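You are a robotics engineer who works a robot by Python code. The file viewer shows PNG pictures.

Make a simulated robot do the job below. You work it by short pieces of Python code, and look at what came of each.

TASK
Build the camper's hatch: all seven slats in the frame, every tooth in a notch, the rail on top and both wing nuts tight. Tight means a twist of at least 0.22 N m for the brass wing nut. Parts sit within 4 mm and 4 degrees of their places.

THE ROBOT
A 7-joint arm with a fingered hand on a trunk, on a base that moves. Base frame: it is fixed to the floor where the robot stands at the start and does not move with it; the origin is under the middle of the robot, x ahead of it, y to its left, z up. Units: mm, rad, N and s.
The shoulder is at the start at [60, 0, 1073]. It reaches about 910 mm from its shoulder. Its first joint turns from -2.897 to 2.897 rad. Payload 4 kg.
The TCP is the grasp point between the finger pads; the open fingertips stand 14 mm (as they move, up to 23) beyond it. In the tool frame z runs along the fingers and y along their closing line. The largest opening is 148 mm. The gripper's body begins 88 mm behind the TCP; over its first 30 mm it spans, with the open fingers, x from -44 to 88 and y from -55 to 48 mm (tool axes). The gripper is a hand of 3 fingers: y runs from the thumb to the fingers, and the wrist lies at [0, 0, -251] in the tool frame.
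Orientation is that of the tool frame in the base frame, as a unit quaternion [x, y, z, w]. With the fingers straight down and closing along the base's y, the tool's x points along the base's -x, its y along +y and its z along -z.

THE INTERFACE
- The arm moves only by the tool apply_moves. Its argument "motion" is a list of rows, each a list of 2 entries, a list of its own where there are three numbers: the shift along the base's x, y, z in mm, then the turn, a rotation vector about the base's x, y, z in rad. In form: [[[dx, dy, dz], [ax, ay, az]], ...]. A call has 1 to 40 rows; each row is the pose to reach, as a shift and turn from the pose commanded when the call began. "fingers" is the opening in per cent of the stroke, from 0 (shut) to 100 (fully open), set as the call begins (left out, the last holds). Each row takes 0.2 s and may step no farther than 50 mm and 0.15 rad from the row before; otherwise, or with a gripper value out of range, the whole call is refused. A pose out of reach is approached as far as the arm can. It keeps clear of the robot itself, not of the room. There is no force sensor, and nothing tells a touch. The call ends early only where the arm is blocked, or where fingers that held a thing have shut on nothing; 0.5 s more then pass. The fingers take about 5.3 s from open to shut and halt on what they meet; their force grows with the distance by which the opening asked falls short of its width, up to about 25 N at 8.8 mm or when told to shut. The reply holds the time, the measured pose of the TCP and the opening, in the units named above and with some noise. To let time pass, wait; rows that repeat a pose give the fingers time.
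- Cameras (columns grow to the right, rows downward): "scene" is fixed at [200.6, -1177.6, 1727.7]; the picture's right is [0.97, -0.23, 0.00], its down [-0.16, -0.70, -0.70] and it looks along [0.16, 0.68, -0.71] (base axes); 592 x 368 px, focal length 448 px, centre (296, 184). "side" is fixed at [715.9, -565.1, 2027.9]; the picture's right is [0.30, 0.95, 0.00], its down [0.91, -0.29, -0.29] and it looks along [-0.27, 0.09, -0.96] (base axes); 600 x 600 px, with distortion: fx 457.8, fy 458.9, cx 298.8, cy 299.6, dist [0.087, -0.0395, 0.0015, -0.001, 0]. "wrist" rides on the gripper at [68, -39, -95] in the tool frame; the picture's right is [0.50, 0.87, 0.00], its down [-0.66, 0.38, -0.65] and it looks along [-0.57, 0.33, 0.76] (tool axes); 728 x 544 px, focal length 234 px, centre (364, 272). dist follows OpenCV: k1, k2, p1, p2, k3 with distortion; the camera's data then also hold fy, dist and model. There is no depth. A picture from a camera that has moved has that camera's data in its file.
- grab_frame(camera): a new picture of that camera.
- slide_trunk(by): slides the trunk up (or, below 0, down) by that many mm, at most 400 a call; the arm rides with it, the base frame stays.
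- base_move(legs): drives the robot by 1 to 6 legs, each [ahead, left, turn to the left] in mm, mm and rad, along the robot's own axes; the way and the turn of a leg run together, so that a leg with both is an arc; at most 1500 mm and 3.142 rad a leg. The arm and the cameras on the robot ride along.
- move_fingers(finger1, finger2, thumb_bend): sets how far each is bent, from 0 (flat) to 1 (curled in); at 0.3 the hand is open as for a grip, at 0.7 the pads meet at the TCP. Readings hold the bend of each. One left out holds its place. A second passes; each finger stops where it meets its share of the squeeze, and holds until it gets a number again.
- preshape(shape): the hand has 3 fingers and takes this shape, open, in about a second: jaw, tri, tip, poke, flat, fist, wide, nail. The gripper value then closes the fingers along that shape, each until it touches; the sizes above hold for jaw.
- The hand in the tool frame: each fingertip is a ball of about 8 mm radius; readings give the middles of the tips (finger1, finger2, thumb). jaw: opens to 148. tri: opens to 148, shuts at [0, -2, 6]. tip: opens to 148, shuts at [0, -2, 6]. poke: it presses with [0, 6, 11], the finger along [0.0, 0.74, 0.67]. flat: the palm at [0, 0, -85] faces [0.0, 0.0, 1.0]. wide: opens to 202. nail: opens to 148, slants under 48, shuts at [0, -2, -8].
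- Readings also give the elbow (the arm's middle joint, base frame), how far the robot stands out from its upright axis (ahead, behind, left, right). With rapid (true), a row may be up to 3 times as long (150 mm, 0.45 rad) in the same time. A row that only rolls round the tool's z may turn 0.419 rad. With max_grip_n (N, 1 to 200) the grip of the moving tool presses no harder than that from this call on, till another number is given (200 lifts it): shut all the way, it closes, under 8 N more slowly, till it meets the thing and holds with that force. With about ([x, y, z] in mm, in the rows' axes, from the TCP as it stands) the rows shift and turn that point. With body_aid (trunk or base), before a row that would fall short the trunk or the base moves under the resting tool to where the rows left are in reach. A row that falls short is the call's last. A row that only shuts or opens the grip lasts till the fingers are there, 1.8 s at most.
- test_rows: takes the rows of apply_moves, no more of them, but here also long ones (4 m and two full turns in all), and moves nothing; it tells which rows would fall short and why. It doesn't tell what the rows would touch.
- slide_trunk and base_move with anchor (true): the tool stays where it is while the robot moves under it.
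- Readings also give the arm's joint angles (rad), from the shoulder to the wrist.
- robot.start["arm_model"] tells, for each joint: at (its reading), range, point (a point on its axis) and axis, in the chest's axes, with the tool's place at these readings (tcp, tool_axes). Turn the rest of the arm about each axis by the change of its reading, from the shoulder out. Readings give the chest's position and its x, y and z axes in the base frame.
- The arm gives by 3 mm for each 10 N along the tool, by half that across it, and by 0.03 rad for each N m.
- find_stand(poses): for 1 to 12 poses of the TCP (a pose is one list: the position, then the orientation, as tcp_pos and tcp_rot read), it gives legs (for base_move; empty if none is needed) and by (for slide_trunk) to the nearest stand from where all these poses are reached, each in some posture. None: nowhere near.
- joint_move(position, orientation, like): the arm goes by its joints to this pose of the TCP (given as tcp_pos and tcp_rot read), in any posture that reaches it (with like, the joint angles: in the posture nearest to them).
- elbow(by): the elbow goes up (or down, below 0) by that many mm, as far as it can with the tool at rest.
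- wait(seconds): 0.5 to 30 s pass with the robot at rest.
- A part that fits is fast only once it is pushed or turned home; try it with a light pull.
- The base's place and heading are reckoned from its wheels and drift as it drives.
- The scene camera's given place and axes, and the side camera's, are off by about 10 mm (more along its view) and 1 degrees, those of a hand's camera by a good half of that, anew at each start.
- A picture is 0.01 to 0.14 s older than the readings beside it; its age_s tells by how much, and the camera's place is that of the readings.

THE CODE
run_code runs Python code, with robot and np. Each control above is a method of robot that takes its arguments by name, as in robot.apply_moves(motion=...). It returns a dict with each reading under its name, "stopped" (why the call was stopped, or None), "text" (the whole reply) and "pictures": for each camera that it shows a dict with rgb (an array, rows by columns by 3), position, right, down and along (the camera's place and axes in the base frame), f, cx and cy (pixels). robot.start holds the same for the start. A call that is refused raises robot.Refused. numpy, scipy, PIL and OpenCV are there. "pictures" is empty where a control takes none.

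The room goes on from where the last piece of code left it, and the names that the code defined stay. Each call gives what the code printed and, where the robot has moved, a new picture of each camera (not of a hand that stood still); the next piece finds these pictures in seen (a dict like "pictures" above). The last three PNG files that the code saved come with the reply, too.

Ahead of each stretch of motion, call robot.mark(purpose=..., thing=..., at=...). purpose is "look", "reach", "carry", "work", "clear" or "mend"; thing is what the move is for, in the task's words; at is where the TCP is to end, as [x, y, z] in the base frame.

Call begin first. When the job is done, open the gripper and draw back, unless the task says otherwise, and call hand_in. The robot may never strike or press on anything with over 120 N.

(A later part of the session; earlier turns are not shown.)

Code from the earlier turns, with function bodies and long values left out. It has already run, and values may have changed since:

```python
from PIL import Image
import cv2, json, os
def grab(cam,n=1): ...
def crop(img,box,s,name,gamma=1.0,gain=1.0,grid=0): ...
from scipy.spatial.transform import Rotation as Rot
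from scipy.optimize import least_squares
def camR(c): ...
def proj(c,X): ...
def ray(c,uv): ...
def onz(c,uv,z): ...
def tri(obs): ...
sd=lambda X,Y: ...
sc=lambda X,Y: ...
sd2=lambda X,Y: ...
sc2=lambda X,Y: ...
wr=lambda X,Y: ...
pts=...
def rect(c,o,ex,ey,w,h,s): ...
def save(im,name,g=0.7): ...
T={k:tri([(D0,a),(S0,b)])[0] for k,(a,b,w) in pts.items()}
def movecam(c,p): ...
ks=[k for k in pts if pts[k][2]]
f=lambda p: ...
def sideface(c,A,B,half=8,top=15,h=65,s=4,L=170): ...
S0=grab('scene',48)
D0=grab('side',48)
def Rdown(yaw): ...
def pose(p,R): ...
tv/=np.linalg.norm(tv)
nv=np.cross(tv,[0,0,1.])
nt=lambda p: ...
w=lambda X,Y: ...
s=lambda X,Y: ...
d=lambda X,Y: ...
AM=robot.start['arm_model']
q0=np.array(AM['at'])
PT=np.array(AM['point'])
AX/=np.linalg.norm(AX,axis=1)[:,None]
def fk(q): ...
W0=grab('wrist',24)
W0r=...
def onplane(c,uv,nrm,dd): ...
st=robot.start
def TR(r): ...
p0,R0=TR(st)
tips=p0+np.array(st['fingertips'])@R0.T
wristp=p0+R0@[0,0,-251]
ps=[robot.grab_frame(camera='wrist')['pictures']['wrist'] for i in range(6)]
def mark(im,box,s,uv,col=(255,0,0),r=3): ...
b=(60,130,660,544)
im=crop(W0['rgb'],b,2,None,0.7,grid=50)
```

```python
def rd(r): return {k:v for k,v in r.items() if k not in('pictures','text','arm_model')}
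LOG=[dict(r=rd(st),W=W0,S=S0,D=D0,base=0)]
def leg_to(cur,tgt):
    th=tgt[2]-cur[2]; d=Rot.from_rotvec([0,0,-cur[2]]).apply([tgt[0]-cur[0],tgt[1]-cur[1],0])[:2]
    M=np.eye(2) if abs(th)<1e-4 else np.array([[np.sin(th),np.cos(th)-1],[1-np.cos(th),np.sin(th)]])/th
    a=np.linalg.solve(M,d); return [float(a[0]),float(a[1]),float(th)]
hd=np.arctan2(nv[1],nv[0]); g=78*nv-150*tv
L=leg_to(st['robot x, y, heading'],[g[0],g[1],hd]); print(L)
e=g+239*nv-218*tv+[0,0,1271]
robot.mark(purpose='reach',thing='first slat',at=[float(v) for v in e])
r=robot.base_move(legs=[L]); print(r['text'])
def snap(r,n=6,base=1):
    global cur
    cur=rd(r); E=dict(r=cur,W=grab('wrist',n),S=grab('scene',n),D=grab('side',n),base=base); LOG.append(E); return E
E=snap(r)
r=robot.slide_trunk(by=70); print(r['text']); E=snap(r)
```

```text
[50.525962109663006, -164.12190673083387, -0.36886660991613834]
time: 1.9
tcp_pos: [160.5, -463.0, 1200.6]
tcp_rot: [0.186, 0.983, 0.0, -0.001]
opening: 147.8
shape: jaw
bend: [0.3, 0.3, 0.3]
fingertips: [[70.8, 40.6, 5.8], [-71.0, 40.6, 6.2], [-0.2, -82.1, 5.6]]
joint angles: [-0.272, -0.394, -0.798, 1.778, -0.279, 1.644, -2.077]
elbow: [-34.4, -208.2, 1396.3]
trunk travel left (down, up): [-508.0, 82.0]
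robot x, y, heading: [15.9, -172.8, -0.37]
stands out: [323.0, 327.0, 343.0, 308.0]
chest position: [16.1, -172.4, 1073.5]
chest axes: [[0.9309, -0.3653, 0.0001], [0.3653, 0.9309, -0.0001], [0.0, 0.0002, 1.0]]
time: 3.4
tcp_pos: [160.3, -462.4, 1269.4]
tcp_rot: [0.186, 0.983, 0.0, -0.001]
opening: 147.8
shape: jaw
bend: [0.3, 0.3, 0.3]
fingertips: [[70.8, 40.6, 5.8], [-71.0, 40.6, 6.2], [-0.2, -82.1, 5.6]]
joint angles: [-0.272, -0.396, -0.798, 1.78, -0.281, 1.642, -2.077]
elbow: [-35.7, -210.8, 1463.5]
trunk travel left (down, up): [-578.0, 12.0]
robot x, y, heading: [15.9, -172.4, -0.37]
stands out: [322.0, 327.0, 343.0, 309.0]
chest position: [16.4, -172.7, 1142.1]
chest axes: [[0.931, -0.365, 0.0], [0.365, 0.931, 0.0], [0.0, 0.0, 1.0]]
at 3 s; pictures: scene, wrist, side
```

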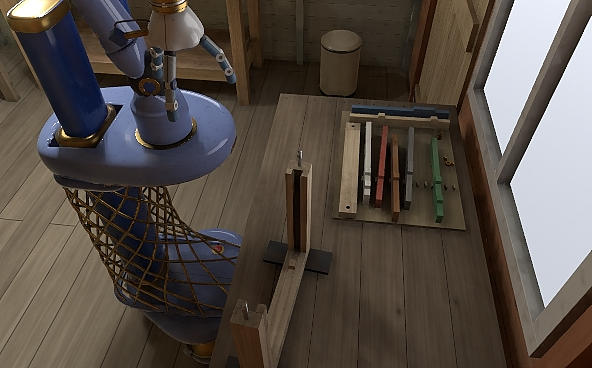

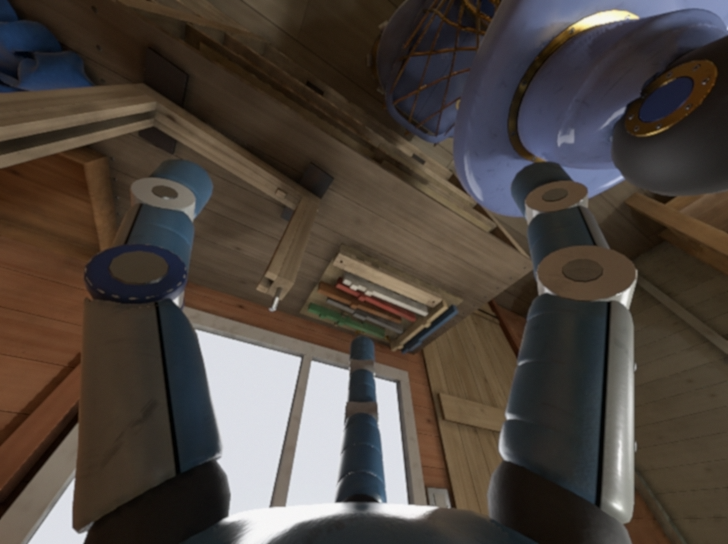

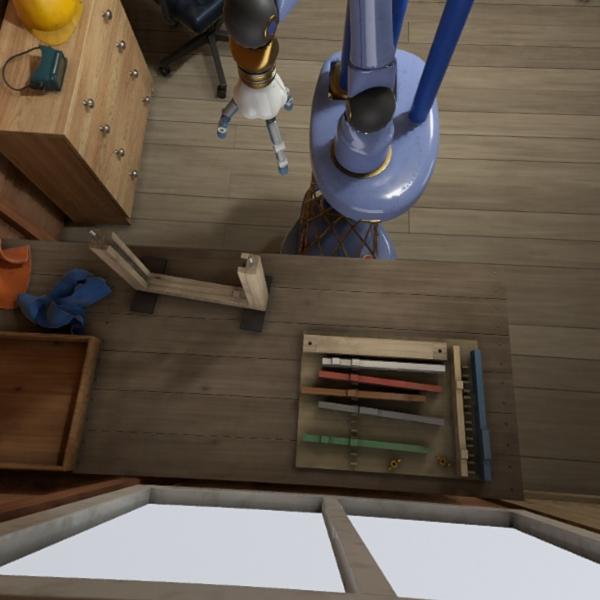

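```python
W1=LOG[1]['W'];W2=LOG[2]['W']
def topview(c,z,n0,n1,t0,t1,s,g=0.55,gain=1,step=50):
    im=rect(c,n0*nv+t0*tv+[0,0,z],tv,nv,t1-t0,n1-n0,s)
    im=(np.clip(im*gain/255,0,1)**g*255).astype(np.uint8).copy()
    for a in range(int(np.ceil(n0/step)*step),int(n1),step):
        Y=int((a-n0)*s); cv2.line(im,(0,Y),(10,Y),(255,255,0),1); cv2.putText(im,str(a),(12,Y+4),0,0.4,(255,255,0),1)
    for a in range(int(np.ceil(t0/step)*step),int(t1),step):
        X=int((a-t0)*s); cv2.line(im,(X,0),(X,10),(255,255,0),1); cv2.putText(im,str(a),(X-15,22),0,0.4,(255,255,0),1)
    return im
Image.fromarray(np.vstack([topview(c,z,200,500,-500,250,1.6) for c,z in ((W1,250),(W2,250))])).save('a.png')
crop(W1['rgb'],(270,230,480,380),6,'b.png',0.55,grid=20)
crop(W1['rgb'],(0,30,360,360),3.5,'c.png',0.55,grid=20)
def NT(n,t,z): return n*nv+t*tv+np.array([0,0,z],float)
def row(p,R,p0,R0): return [[float(v) for v in p-p0],[float(v) for v in Rot.from_matrix(R@R0.T).as_rotvec()]]
pc,Rc=TR(cur)
print(np.degrees(np.arctan2(Rc[1,0],Rc[0,0])))
for y in (69,249):
  for n_ in (760,780,790,800):
    R=Rdown(np.radians(y)); r=robot.test_rows(motion=[row(NT(650,-150,1100),R,pc,Rc),row(NT(n_,-122,872),R,pc,Rc)]); print(y,n_,r['text'])
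```

```text
158.570691297407
69 760 every row is in reach
fingertips at the last pose, as now bent (base frame): [[731.0, -333.0, 868.0], [680.0, -466.0, 868.0], [591.0, -355.0, 868.0]]
69 780 every row is in reach
fingertips at the last pose, as now bent (base frame): [[750.0, -340.0, 868.0], [699.0, -473.0, 868.0], [609.0, -362.0, 868.0]]
69 790 every row is in reach
fingertips at the last pose, as now bent (base frame): [[759.0, -344.0, 868.0], [708.0, -476.0, 868.0], [619.0, -366.0, 868.0]]
69 800 every row is in reach
fingertips at the last pose, as now bent (base frame): [[768.0, -347.0, 868.0], [717.0, -480.0, 868.0], [628.0, -370.0, 868.0]]
249 760 every row is in reach
fingertips at the last pose, as now bent (base frame): [[603.0, -436.0, 868.0], [654.0, -304.0, 868.0], [744.0, -414.0, 868.0]]
249 780 every row is in reach
fingertips at the last pose, as now bent (base frame): [[622.0, -443.0, 868.0], [673.0, -311.0, 868.0], [762.0, -421.0, 868.0]]
249 790 every row is in reach
fingertips at the last pose, as now bent (base frame): [[632.0, -447.0, 868.0], [682.0, -314.0, 868.0], [772.0, -425.0, 868.0]]
249 800 every row is in reach
fingertips at the last pose, as now bent (base frame): [[641.0, -450.0, 868.0], [692.0, -318.0, 868.0], [781.0, -428.0, 868.0]]
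at 3 s; pictures: scene, wrist, side, a.png, b.png, c.png
```

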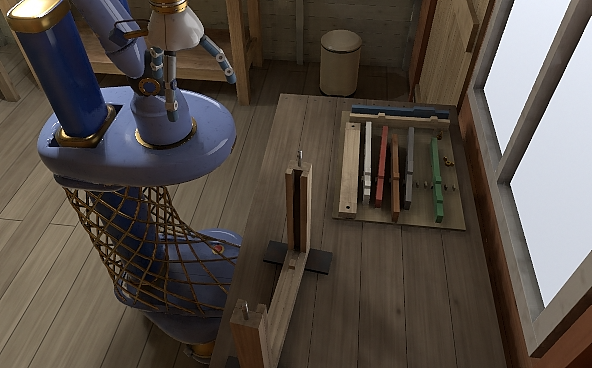

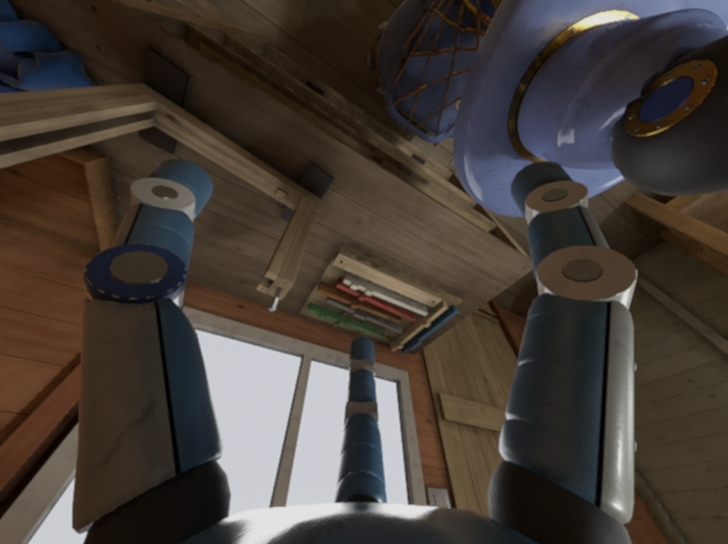

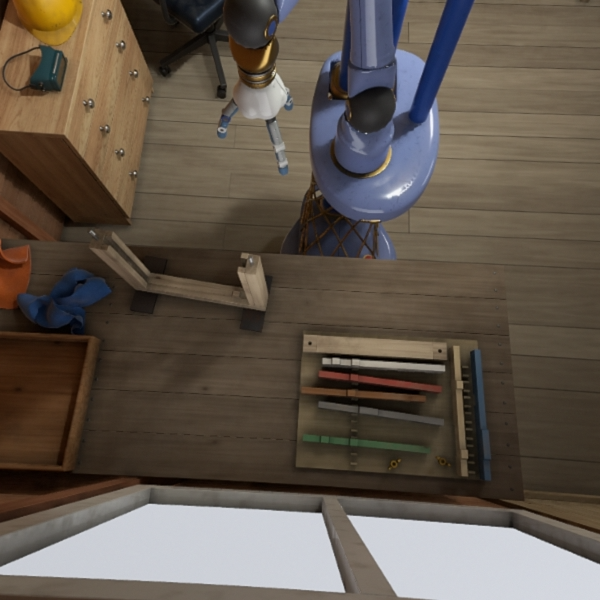

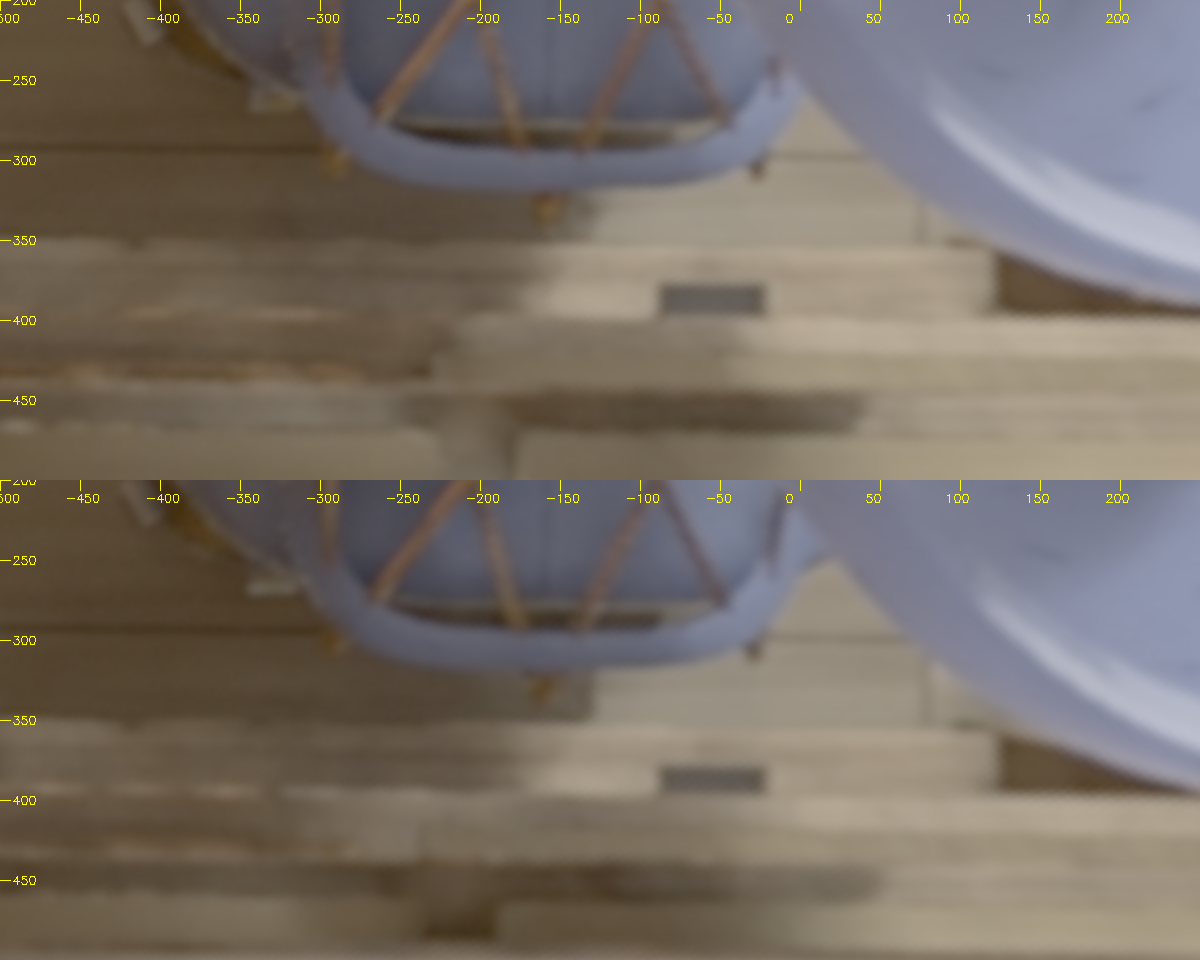

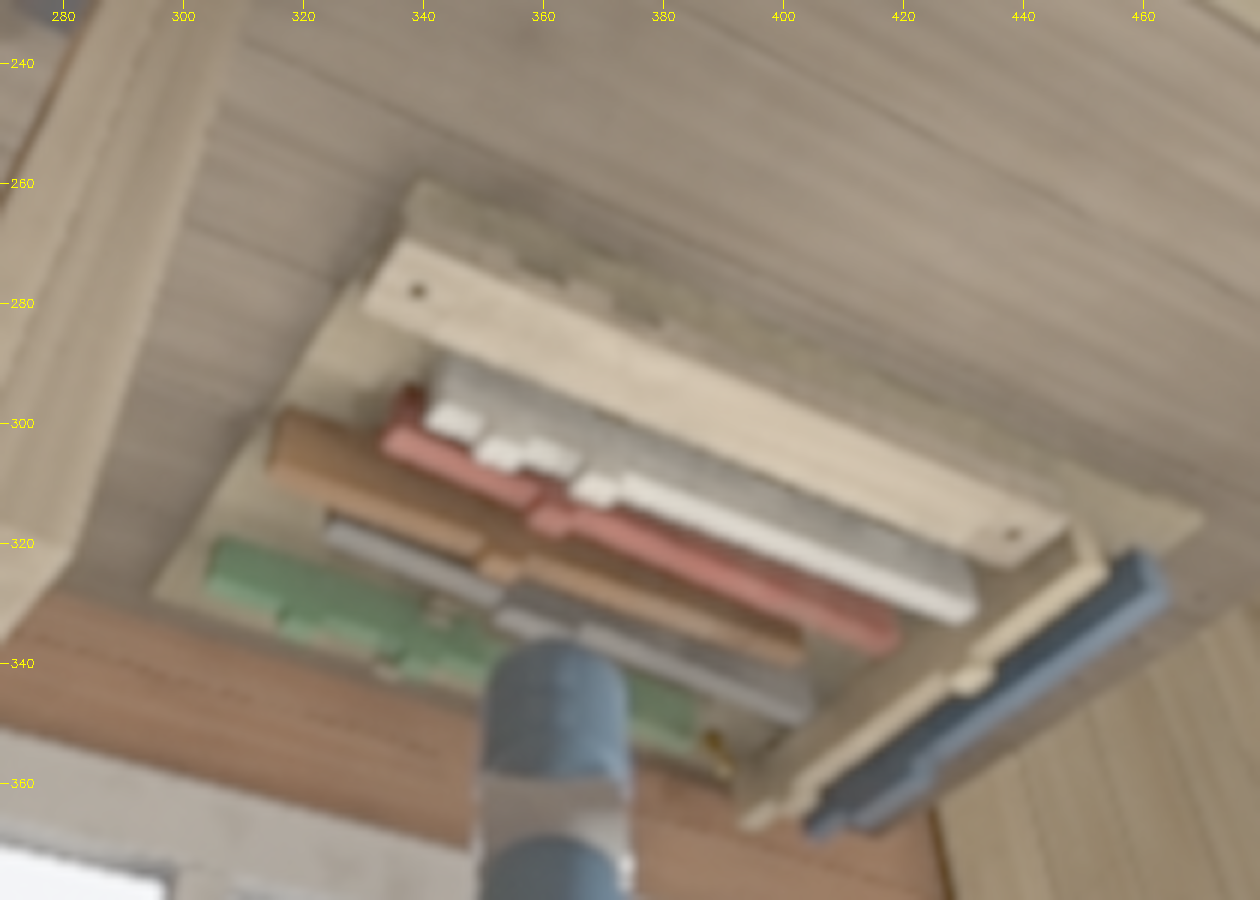

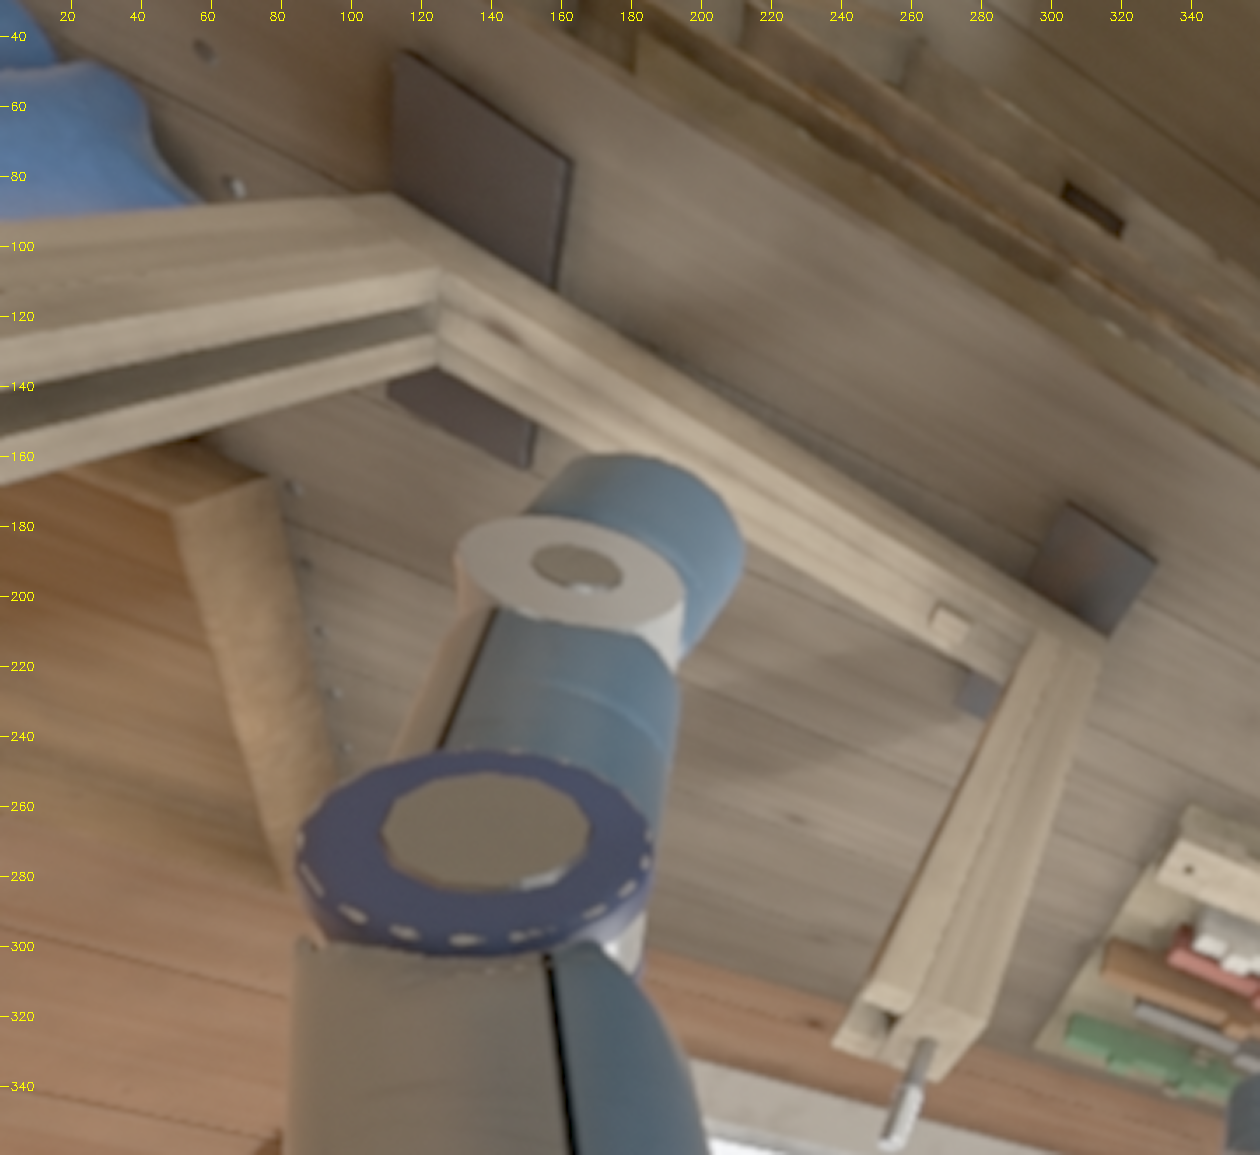

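```python
from scipy.interpolate import PchipInterpolator, CubicSpline
for E in LOG:
    r_=E['r']; p,R=TR(r_); C=np.array(r_['chest axes']).T; pf,Rf,_,_=fk(np.array(r_['joint angles']))
    print(p,C@pf+r_['chest position'],R.T@(E['W']['position']-p))
def Rt(yaw,tilt=(0,0,0)):
    return Rot.from_rotvec(np.array(tilt,float)).as_matrix()@Rdown(np.radians(yaw))
# commanded state: position, yaw in degrees (unwrapped), tilt rotation vector
CM=dict(p=np.array(cur['tcp_pos'],float),yaw=158.6,tilt=np.zeros(3))
def plan(wps,v=40,w=0.13,ease=True):
    K=[np.r_[CM['p'],CM['yaw'],CM['tilt']]]
    for x in wps:
        K.append(np.r_[x[0],K[-1][3] if len(x)<2 or x[1] is None else x[1],K[-1][4:] if len(x)<3 or x[2] is None else x[2]])
    K=np.array(K)
    def cost(A): 
        d=np.diff(A,axis=0); return np.maximum(np.linalg.norm(d[:,:3],axis=1)/v,np.hypot(np.radians(d[:,3]),np.linalg.norm(d[:,4:],axis=1))/w)+1e-6
    s=np.r_[0,np.cumsum(cost(K))]; f=PchipInterpolator(s,K); ss=np.linspace(0,s[-1],600); c=np.r_[0,np.cumsum(cost(f(ss)))]
    N=max(1,int(np.ceil(c[-1]-1e-2)))
    if ease and N>=2: wt=np.r_[0.45,np.ones(N-1),0.55,0.2]
    else: wt=np.ones(N)
    u=np.cumsum(wt)/wt.sum()*c[-1]
    return f(np.interp(u,c,ss))
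def torows(A):
    R0=Rt(CM['yaw'],CM['tilt']); return [row(a[:3],Rt(a[3],a[4:]),CM['p'],R0) for a in A]
def go(wps,v=40,w=0.13,hold=0,test=False,ease=True,**kw):
    global cur
    A=plan(wps,v,w,ease); A=np.vstack([A]+[A[-1:]]*hold)
    if test: 
        if len(A)>40: A=A[np.round(np.linspace(0,len(A)-1,40)).astype(int)]
        print(len(A),robot.test_rows(motion=torows(A))['text']); return
    for i in range(0,len(A),40):
        B=A[i:i+40]; r=robot.apply_moves(motion=torows(B),**kw); cur=rd(r)
        CM.update(p=B[-1,:3].copy(),yaw=B[-1,3],tilt=B[-1,4:].copy())
        if r['stopped']: print('STOPPED',r['text']); raise RuntimeError('stopped')
    p,R=TR(r)
    extra=[l for l in r['text'].split('\n') if l.split(':')[0] not in st]
    print('t',r['time'],'nt',nt(p),'err',p-CM['p'],'rot err mrad',1000*Rot.from_matrix(R@Rt(CM['yaw'],CM['tilt']).T).as_rotvec(),'open',r['opening'],'tips',r['fingertips'],'q',r['joint angles'],'elbow',nt(np.array(r['elbow'])),'chest z',r['chest position'][2],extra)
    return r
def mk(purpose,thing,at): robot.mark(purpose=purpose,thing=thing,at=[float(x) for x in at])
go([(NT(580,-170,1110),100),(NT(700,-122,960),69)],test=True)
mk('reach','brown slat',NT(757,-122,880))
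r=go([(NT(580,-170,1110),100)],v=30,fingers=23); E=snap(r)
r=go([(NT(700,-122,960),69)],v=25); E=snap(r)
```

```text
[ 238.8 -218.5 1201. ] [ 241.03 -216.63 1202.19] [ 67.12 -38.23 -96.7 ]
[ 160.5 -463.  1200.6] [ 160.04 -462.65 1202.03] [ 69.25 -37.56 -97.05]
[ 160.3 -462.4 1269.4] [ 160.01 -463.22 1270.2 ] [ 69.14 -39.24 -96.95]
17 every row is in reach
fingertips at the last pose, as now bent (base frame): [[675.0, -312.0, 956.0], [624.0, -444.0, 956.0], [535.0, -334.0, 956.0]]
t 6.8 nt [ 580.87 -169.45 1112.7 ] err [1.01 0.2  2.7 ] rot err mrad [-4.11 -1.78 -1.67] open 34.7 tips [[21.1, 13.7, 6.3], [-20.7, 14.1, 5.8], [0.4, -24.8, 6.0]] q [-0.372, 0.321, -0.485, 1.676, 0.159, 1.183, -0.698] elbow [ 268.59 -125.64 1453.9 ] chest z 1142.1 ["joints allow a turn about the tool's z of: [4.538, -2.443]"]
t 9.2 nt [ 698.31 -123.79  962.6 ] err [-2.21 -1.08  2.6 ] rot err mrad [-4.43 -0.62  3.9 ] open 34.7 tips [[21.1, 13.7, 6.3], [-20.7, 14.1, 5.8], [0.4, -24.8, 6.0]] q [-0.36, 0.86, -0.492, 1.309, 0.415, 1.07, -0.195] elbow [ 400.1   -79.03 1338.  ] chest z 1141.9 ["joints allow a turn about the tool's z of: [3.491, -3.491]"]
at 9 s; pictures: scene, wrist, side
```

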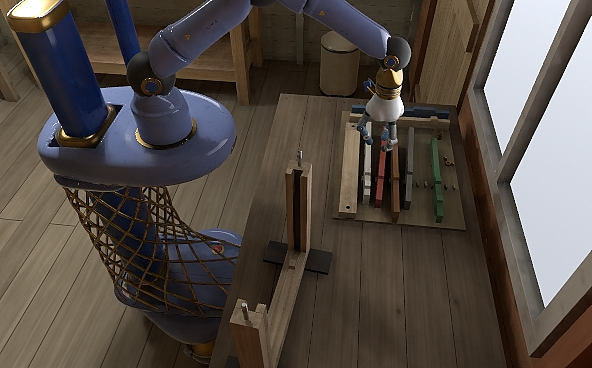

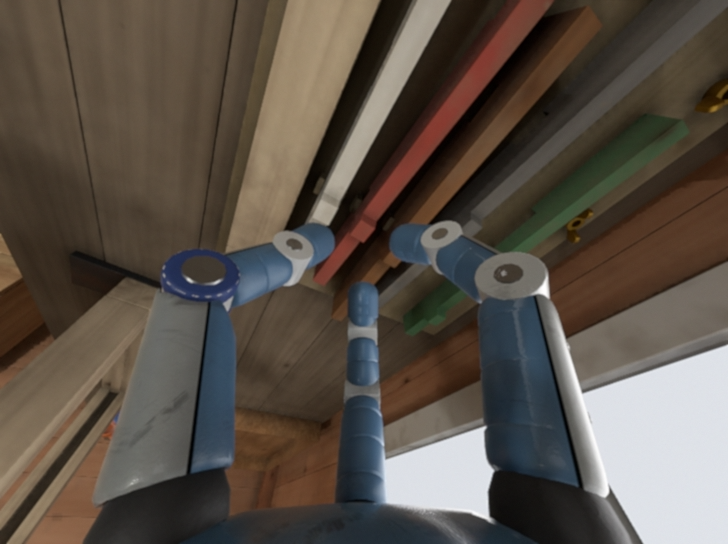

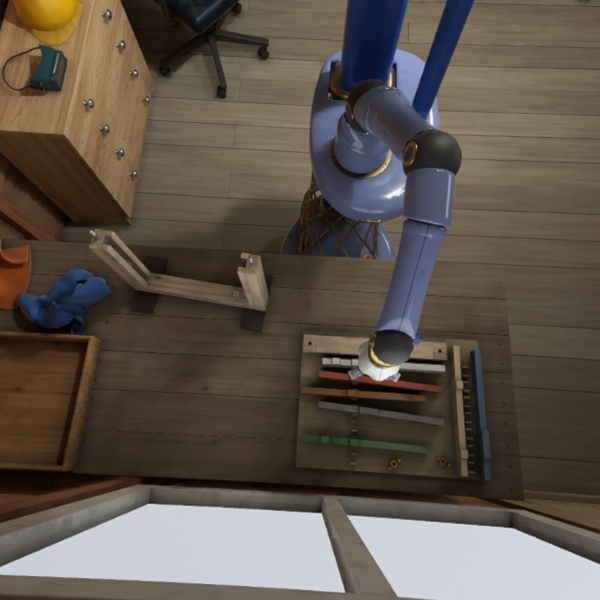

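```python
LOG[4]['W']=grab('wrist',24)
W3=LOG[3]['W'];W4=LOG[4]['W']
crop(W3['rgb'],(0,0,728,544),2,'a.png',0.55,grid=50)
crop(W4['rgb'],(220,0,728,360),3,'b.png',0.45,grid=20)
crop(LOG[4]['S']['rgb'],(340,60,430,180),9,'c.png',0.6,grid=20)
print(grab('wrist')['position'],W4['position'],W3['position'])
```

```text
[ 597.5 -284.7 1057.1] [ 597.5 -284.7 1057.1] [ 431.7 -304.2 1207.9]
at 9 s; pictures: a.png, b.png, c.png
```

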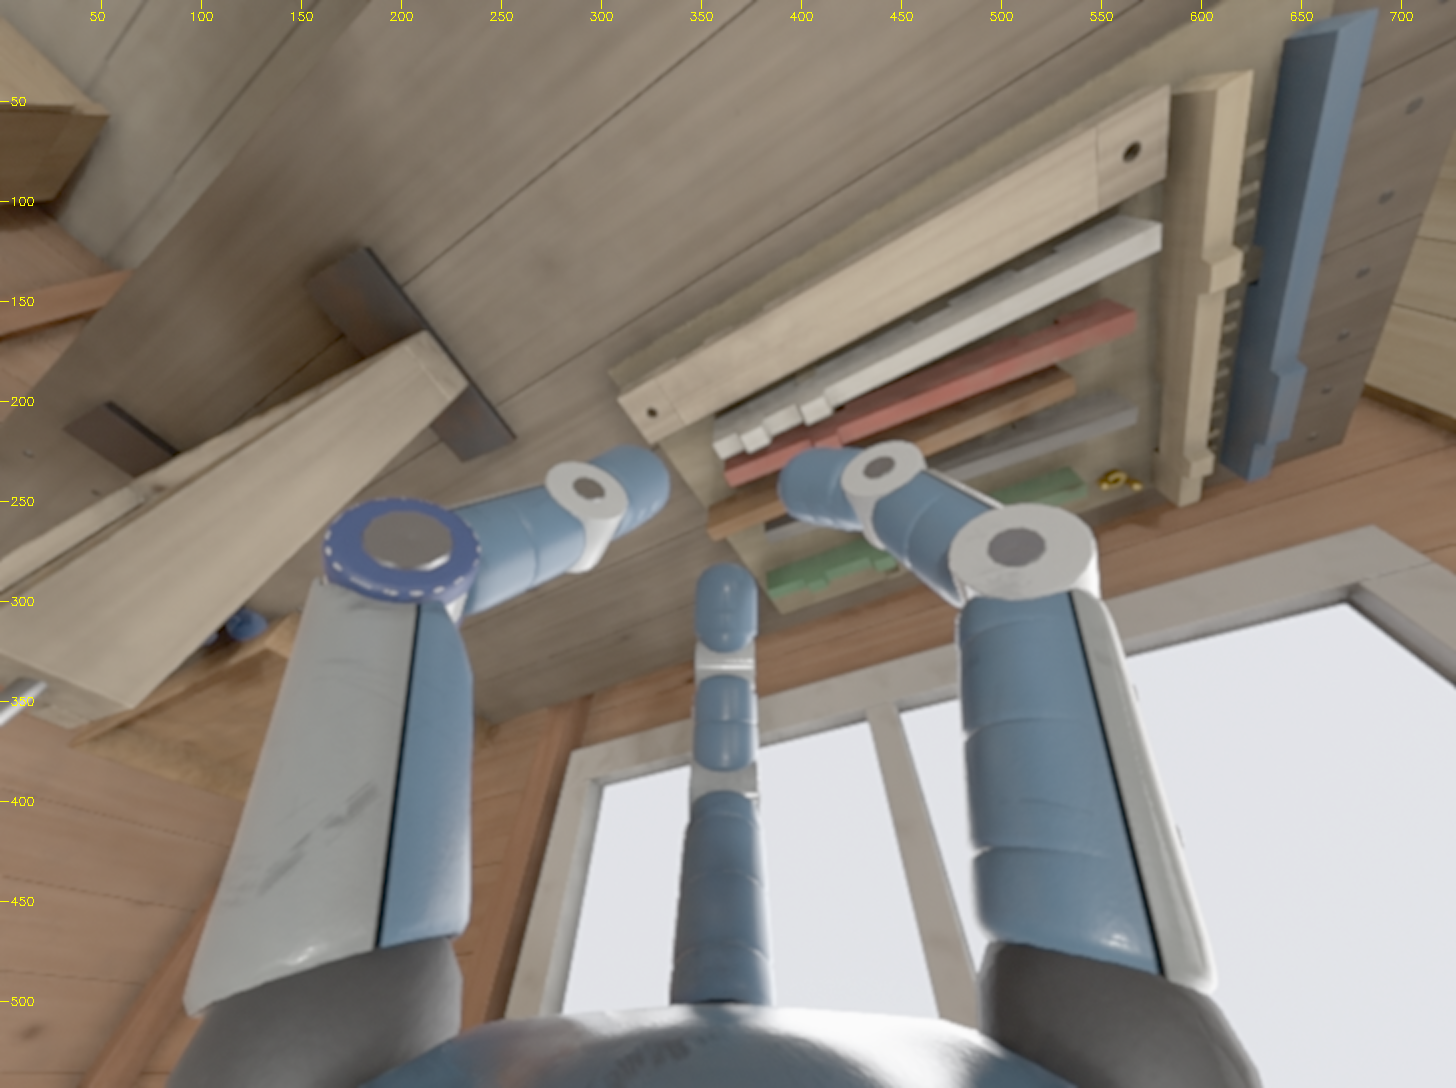

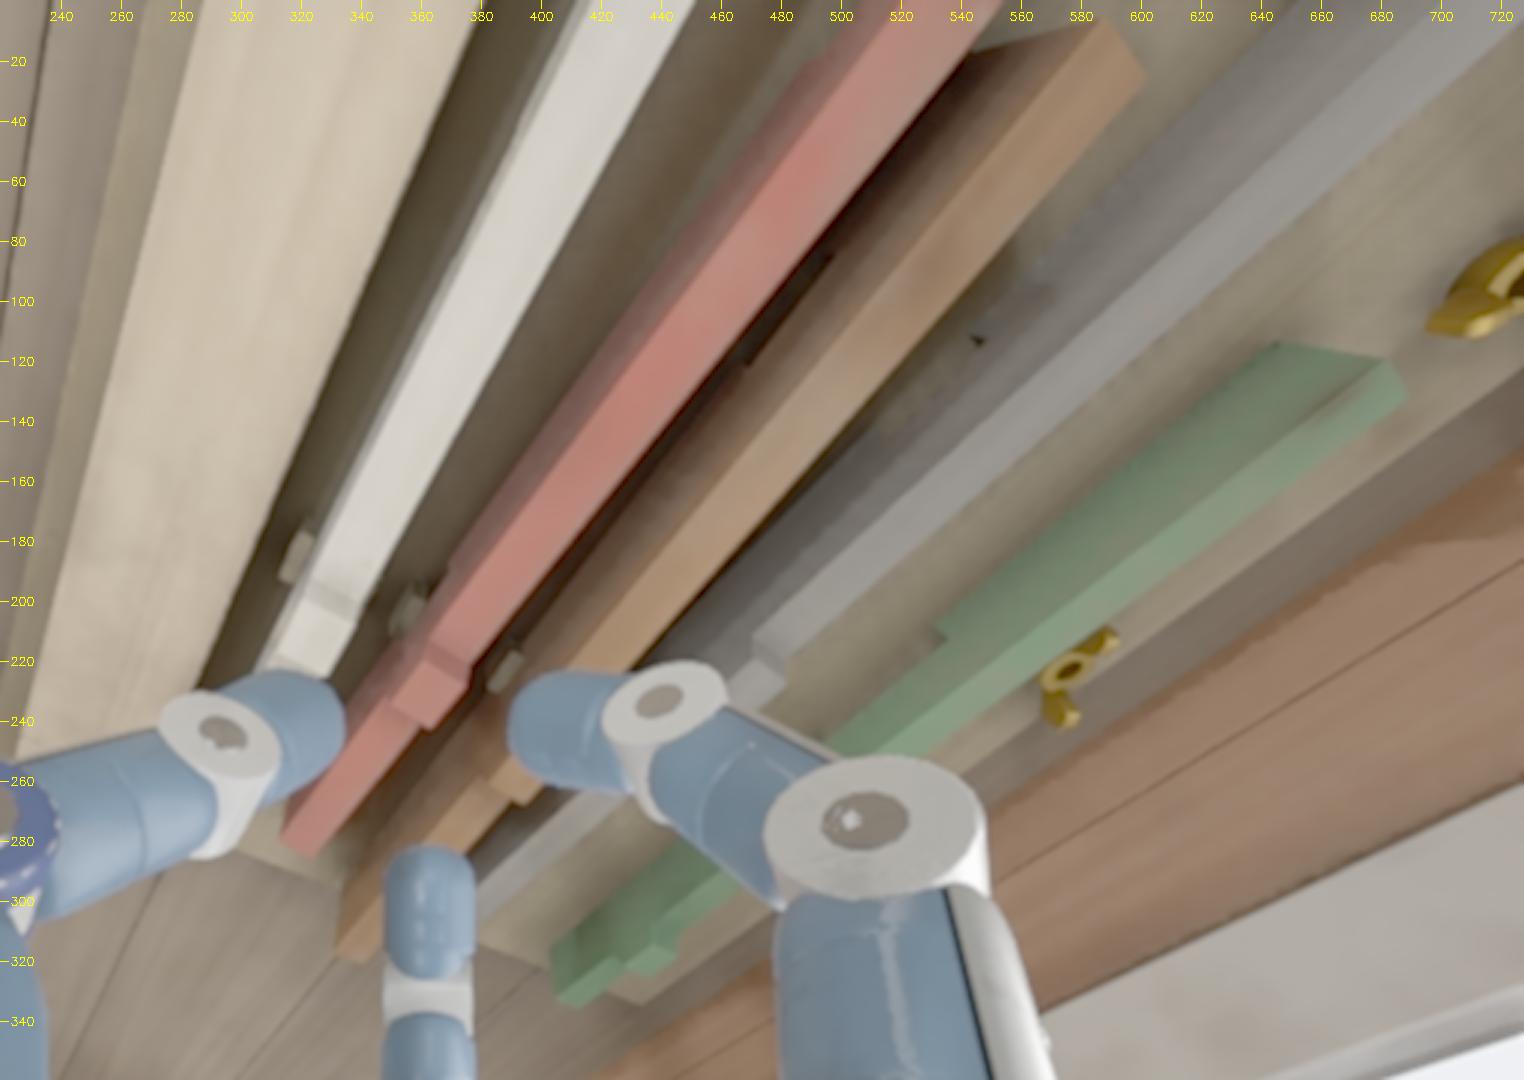

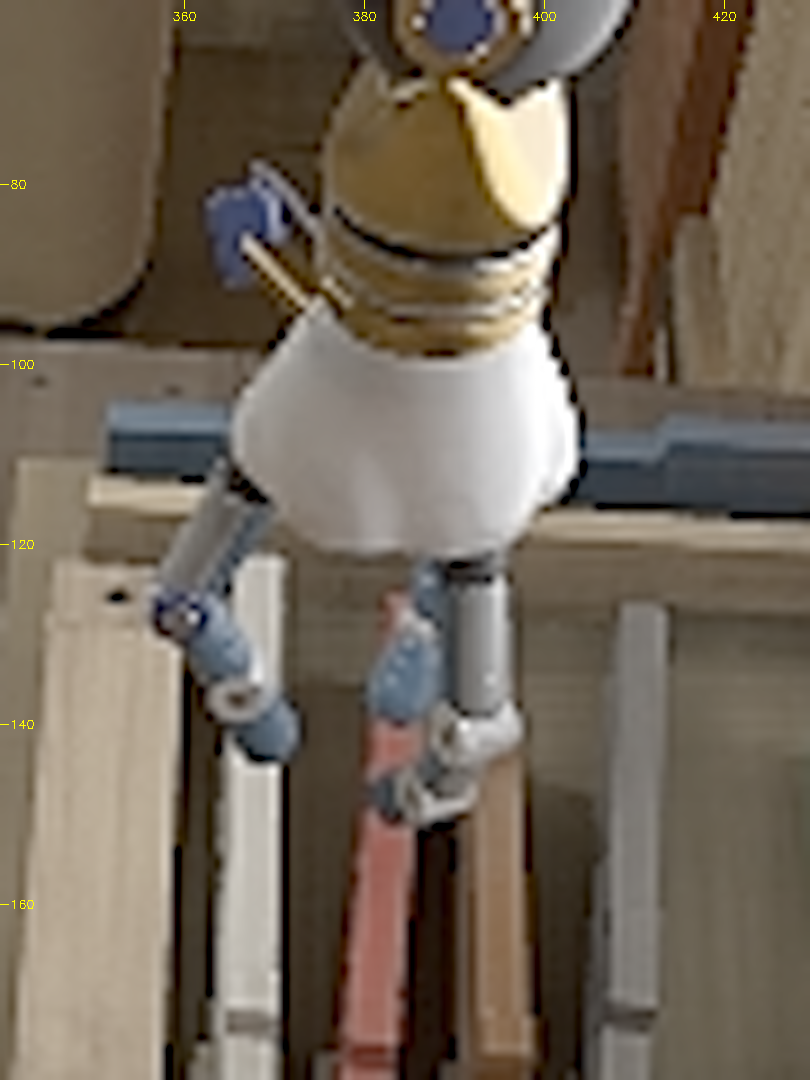

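```python
def cammove(c,p):  # p in the camera's own axes
    q=dict(c); R=camR(c); U,_,Vt=np.linalg.svd(R); R=U@Vt
    q['position']=np.array(c['position'])+p[:3]@R; R2=Rot.from_rotvec(p[3:6]).as_matrix().T@R
    q['right'],q['down'],q['along']=R2; return q
OBS=[]
for k,(a,b,w_) in pts.items():
    OBS+=[('D',k,a),('S',k,b)]
    if w_: OBS.append((0,k,w_))
def add(i,o,s,d):
    for k,(X,Y) in d.items(): OBS.append((i,k,(o[0]+X/s,o[1]+Y/s)))
add(1,(270,230),6,dict(railholeA=(418,291),railholeB=(1013,535),matB=(1207,517),whiteB=(968,614),redB=(893,642),whiteA=(428,412),redA=(386,436),brownA=(269,460),greyA=(327,533),greyB=(798,718)))
add(1,(0,30),3.5,dict(studB=(893,1140),silltooth=(948,626),footB3=(1156,562)))
add(3,(0,0),2,dict(railholeA=(652,412),railholeB=(1132,151),whiteA=(718,453),whiteB=(1161,238),redA=(728,480),redB=(1136,318),brownA=(713,533),brownB=(1074,383),greyB=(1137,414),greenB=(1085,486),pineA=(1238,73),pineB=(1190,503),blueA=(1358,14),blueB=(1260,477),footB3=(367,247),footB1=(513,438),footB2=(464,460),matA=(779,612)))
add(4,(220,0),3,dict(brownB=(1127,47),greenB=(1395,378),redA=(296,847),brownA=(349,956),greenA=(566,998),nut1=(1070,670),matA=(640,1005)))
names=list(pts)
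def cams(x):
    m=x[:6]; C={'S':cammove(S0,x[6:12]),'D':cammove(D0,x[12:18])}
    for j,i in enumerate((0,1,3,4)): C[i]=movecam(cammove(LOG[i]['W'],m),x[18+6*j:24+6*j])
    return C
sig=np.r_[[6,6,9],[.01]*3,[10,10,15],[.018]*3,[10,10,15],[.018]*3,[8,8,.7,.0015,.0015,.01],np.tile([.7]*3+[.0015]*3,3)]
def res(x):
    C=cams(x); X=x[42:].reshape(-1,3)
    return np.r_[np.concatenate([(proj(C[c],X[names.index(k)])[0]-uv)/0.4 for c,k,uv in OBS]),x[:42]/sig]
x0=np.r_[np.zeros(42),np.array([T[k] for k in names]).ravel()]
sol=least_squares(res,x0,loss='soft_l1',x_scale=np.r_[sig,np.ones(3*len(names))]); x=sol.x
cov=np.linalg.inv(sol.jac.T@sol.jac); sd_=np.sqrt(np.diag(cov))
sc6=np.array([1,1,1,1e3,1e3,1e3])
print(sol.fun.std()); print(x[:42].reshape(-1,6)*sc6); print(sd_[:18].reshape(-1,6)*sc6)
T2={k:x[42+3*i:45+3*i] for i,k in enumerate(names)}
for i,k in enumerate(names): print(k,nt(T2[k]),sd_[42+3*i:45+3*i])
MOUNT=x[:6].copy(); CS=x[6:12].copy(); CD=x[12:18].copy(); C=cams(x)
for n_,fn in zip(['red','brown','grey'],'abc'):
    save(np.vstack([sideface(C[i],T2[n_+'A'],T2[n_+'B']) for i in (3,4)])*1.8,fn+'.png',0.5)
```

```text
0.7518736518432841
[[ 0.7  -0.47  3.5  -6.94  1.66 -4.76]
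 [-7.18 -1.84 -7.27 -9.77  0.98 17.25]
 [-3.43  1.17 -2.1   5.4  -2.55  8.1 ]
 [-4.47 -2.93 -0.04 -0.25 -0.23  0.86]
 [ 0.02 -0.1  -0.37  0.23  0.5  -0.9 ]
 [ 0.25  0.25  0.89  0.23 -0.72  0.03]
 [-0.21 -0.1  -0.22 -0.35  0.67  0.97]]
[[2.79 4.62 5.11 3.05 4.94 5.46]
 [5.48 5.16 6.65 3.5  5.46 5.71]
 [5.23 6.18 7.96 5.03 4.57 6.75]]
railholeA [ 630.39 -266.    854.52] [1.77 1.7  6.69]
railholeB [632.81  67.78 854.38] [3.71 3.52 7.15]
matA [ 929.9  -287.89  831.16] [2.59 2.75 6.73]
matB [594.63 173.59 830.17] [4.43 4.28 7.43]
nut1 [910.8  -50.78 839.97] [3.44 3.46 6.84]
whiteA [ 678.43 -233.7   872.62] [2.13 1.91 6.68]
whiteB [680.25  72.61 873.02] [3.81 3.6  7.08]
redA [ 709.22 -240.39  864.49] [1.88 1.91 6.56]
redB [730.76  65.28 864.36] [3.75 3.61 7.02]
brownA [ 751.72 -281.72  870.03] [1.8  1.83 6.5 ]
brownB [757.04  23.38 870.21] [3.5  3.42 6.92]
greyA [ 783.82 -239.29  868.79] [2.2  2.17 6.84]
greyB [809.09  65.42 867.21] [3.86 3.77 6.97]
greenA [ 862.43 -273.28  858.51] [2.25 2.41 6.59]
greenB [875.25  31.82 858.84] [3.83 3.75 6.84]
pineA [619.51 106.94 867.94] [4.   3.81 7.23]
pineB [926.23 106.02 870.23] [4.4  4.34 7.03]
blueA [625.47 161.21 860.03] [4.32 4.22 7.3 ]
blueB [931.85 161.92 862.01] [4.78 4.71 7.16]
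studB [ 522.05 -397.24 1156.94] [1.99 1.37 6.11]
studA [ 480.24 -729.41 1155.2 ] [2.86 2.56 6.28]
silltooth [ 511.68 -466.11  877.95] [1.47 1.4  6.65]
footB1 [ 599.08 -397.18  830.85] [1.49 1.39 6.72]
footB2 [ 593.22 -454.26  830.29] [1.34 1.38 6.68]
footB3 [ 443.64 -377.72  829.15] [1.74 1.79 6.77]
at 9 s; pictures: a.png, b.png, c.png
```

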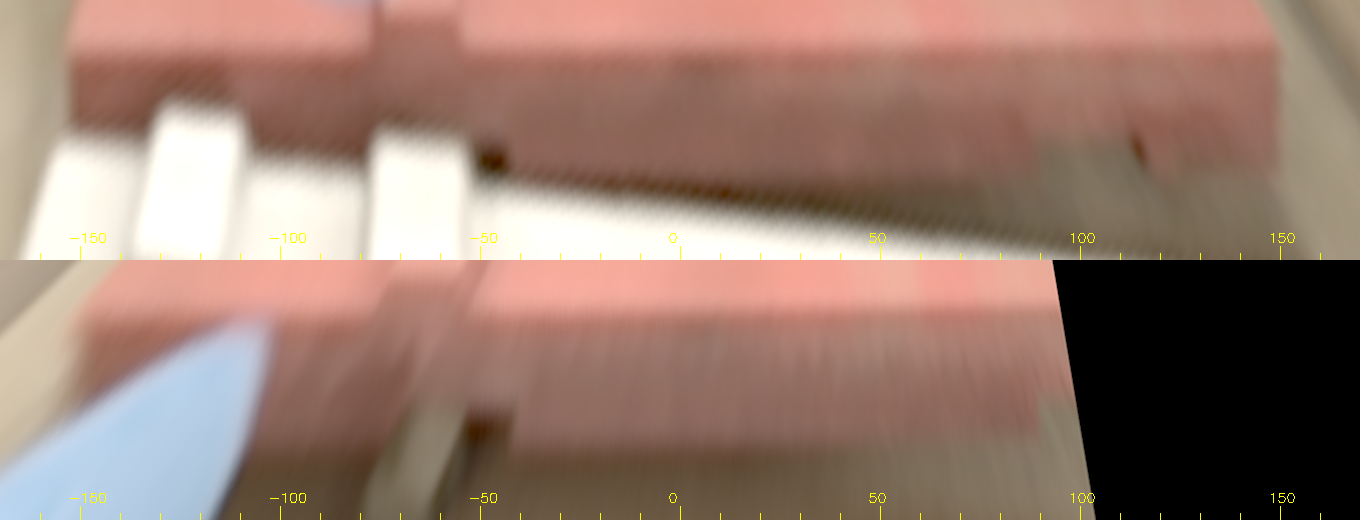

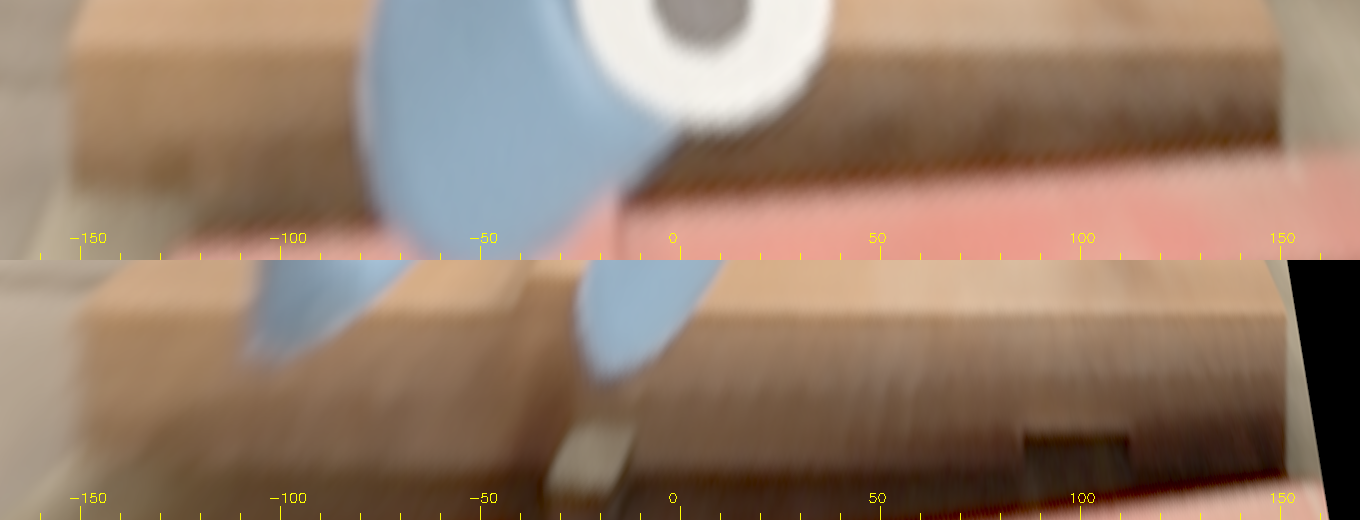

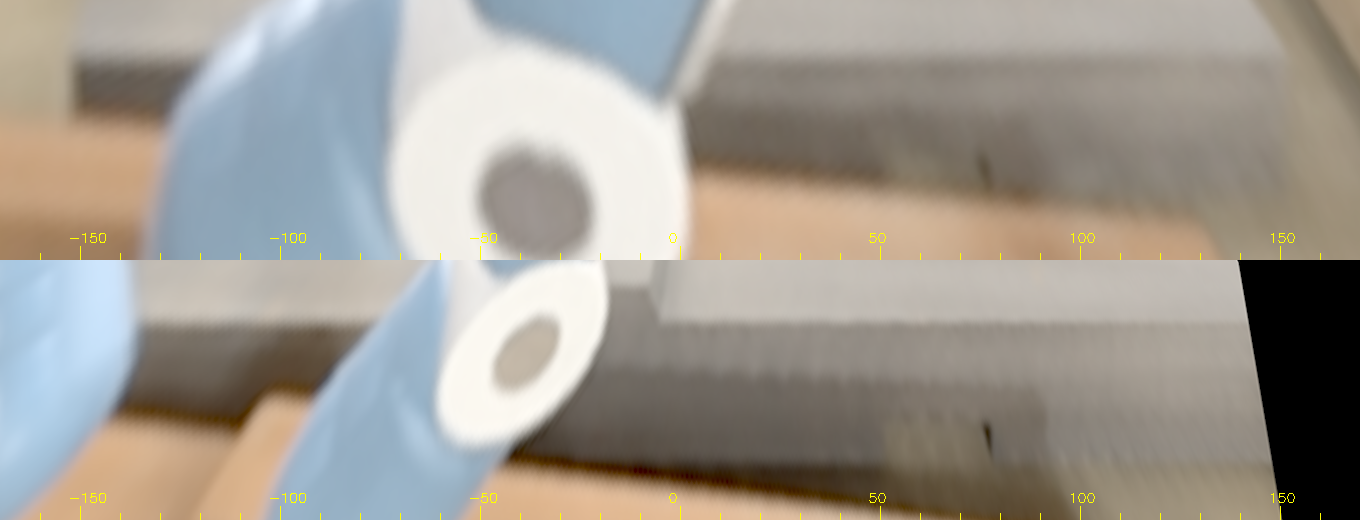

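```python
# nominal wrist camera in the tool frame
rel=[(TR(E['r'])[1].T@(E['W']['position']-TR(E['r'])[0]),camR(E['W'])@TR(E['r'])[1]) for E in LOG]
print([a for a,b in rel]); print(np.mean([b for a,b in rel],0)*1000)
for E in LOG:
    r_=E['r']; Cc=np.array(r_['chest axes']).T; pf,Rf,_,_=fk(np.array(r_['joint angles'])); pf=Cc@pf+r_['chest position']; Rf=Cc@Rf
    print(Rf.T@(E['W']['position']-pf),(camR(E['W'])@Rf).ravel()*1000, pf-r_['tcp_pos'])
u=np.array([np.cos(np.radians(-30)),np.sin(np.radians(-30)),0]); rt=np.array([.5,np.sqrt(.75),0])
al=-0.653*u+[0,0,np.sqrt(1-.653**2)]
WN=dict(position=78.4*u+[0,0,-95],right=rt,along=al,down=np.cross(al,rt),f=234.,cx=364.,cy=272.)
WC=cammove(WN,MOUNT)
# joint disc centres (thumb, finger1)
for nm,uvs in dict(open=[(139,267.5),(165,192),(582.5,270),(554.5,194.5)],c35=[(203.3,270),(294.5,244),(508.2,273.2),(439.6,233.7)]).items():
  for hw in (10,11.5):
    o=[]
    for i,uv in enumerate(uvs):
        rad=np.array([0,-1.,0]) if i<2 else np.array([.866,.5,0]); nr=np.array([1.,0,0]) if i<2 else np.array([.5,-.866,0])
        X=onplane(WC,uv,nr,hw); o.append(np.array([X@rad,X[2]]))
    print(nm,hw,o)
def ballc(c,X,r,n=60):
    d=X-c['position'];D=np.linalg.norm(d);d=d/D;a=np.cross(d,[0.3,0.5,.1]);a/=np.linalg.norm(a);b=np.cross(d,a);th=np.linspace(0,2*np.pi,n)
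    return proj(c,X-d*r*r/D+r*np.sqrt(1-r*r/D/D)*(np.outer(np.cos(th),a)+np.outer(np.sin(th),b)))
b=(260,205,470,345); im=crop(W3['rgb'],b,6,None,0.6,grid=20)
for t_ in LOG[3]['r']['fingertips']: mark(im,b,6,ballc(WC,np.array(t_),8),r=1)
Image.fromarray(im).save('a.png')
ims=[]
for b in [(130,140,230,240),(315,300,415,400),(495,140,595,240)]:
    im=crop(W1['rgb'],b,4.5,None,0.6,grid=20)
    for t_ in LOG[1]['r']['fingertips']: mark(im,b,4.5,ballc(WC,np.array(t_),8),r=1)
    ims.append(im)
Image.fromarray(np.hstack(ims)).save('b.png')
```

```text
[array([ 67.12, -38.23, -96.7 ]), array([ 69.25, -37.56, -97.05]), array([ 69.14, -39.24, -96.95]), array([ 67.89, -39.95, -95.54]), array([ 69.35, -38.44, -94.86])]
[[ 499.83  866.13   -0.23]
 [-655.85  378.3  -653.28]
 [-565.71  326.68  757.15]]
[ 69.47 -39.96 -95.48] [ 500.2   865.95    0.24 -655.15  378.61 -653.88 -566.23  326.88  756.66] [2.23 1.87 1.19]
[ 68.55 -37.69 -95.74] [ 500.7   865.62    0.15 -655.11  379.16 -653.6  -565.8   327.05  756.94] [-0.46  0.35  1.43]
[ 68.95 -38.4  -96.29] [ 499.17  866.43   -0.87 -656.28  377.39 -653.3  -565.67  326.69  757.11] [-0.29 -0.82  0.8 ]
[ 67.98 -40.24 -95.82] [ 500.08  866.01    0.14 -655.99  378.86 -652.82 -565.35  326.52  757.47] [ 0.14  0.23 -0.54]
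[ 68.77 -40.28 -95.69] [ 498.5   866.91    0.28 -657.19  378.04 -652.13 -565.38  324.89  758.18] [ 2.04 -0.22 -0.73]
open 10 [array([ 65.19, -50.55]), array([ 76.58, -20.84]), array([ 65.27, -50.74]), array([ 75.89, -20.35])]
open 11.5 [array([ 64.46, -51.65]), array([ 75.54, -22.73]), array([ 64.56, -51.84]), array([ 74.9 , -22.28])]
c35 10 [array([ 54.16, -44.96]), array([ 35.12, -18.71]), array([ 51.9 , -44.37]), array([ 40.08, -14.93])]
c35 11.5 [array([ 53.72, -46.21]), array([ 35.18, -20.66]), array([ 51.55, -45.65]), array([ 40.05, -17.  ])]
at 9 s; pictures: a.png, b.png
```

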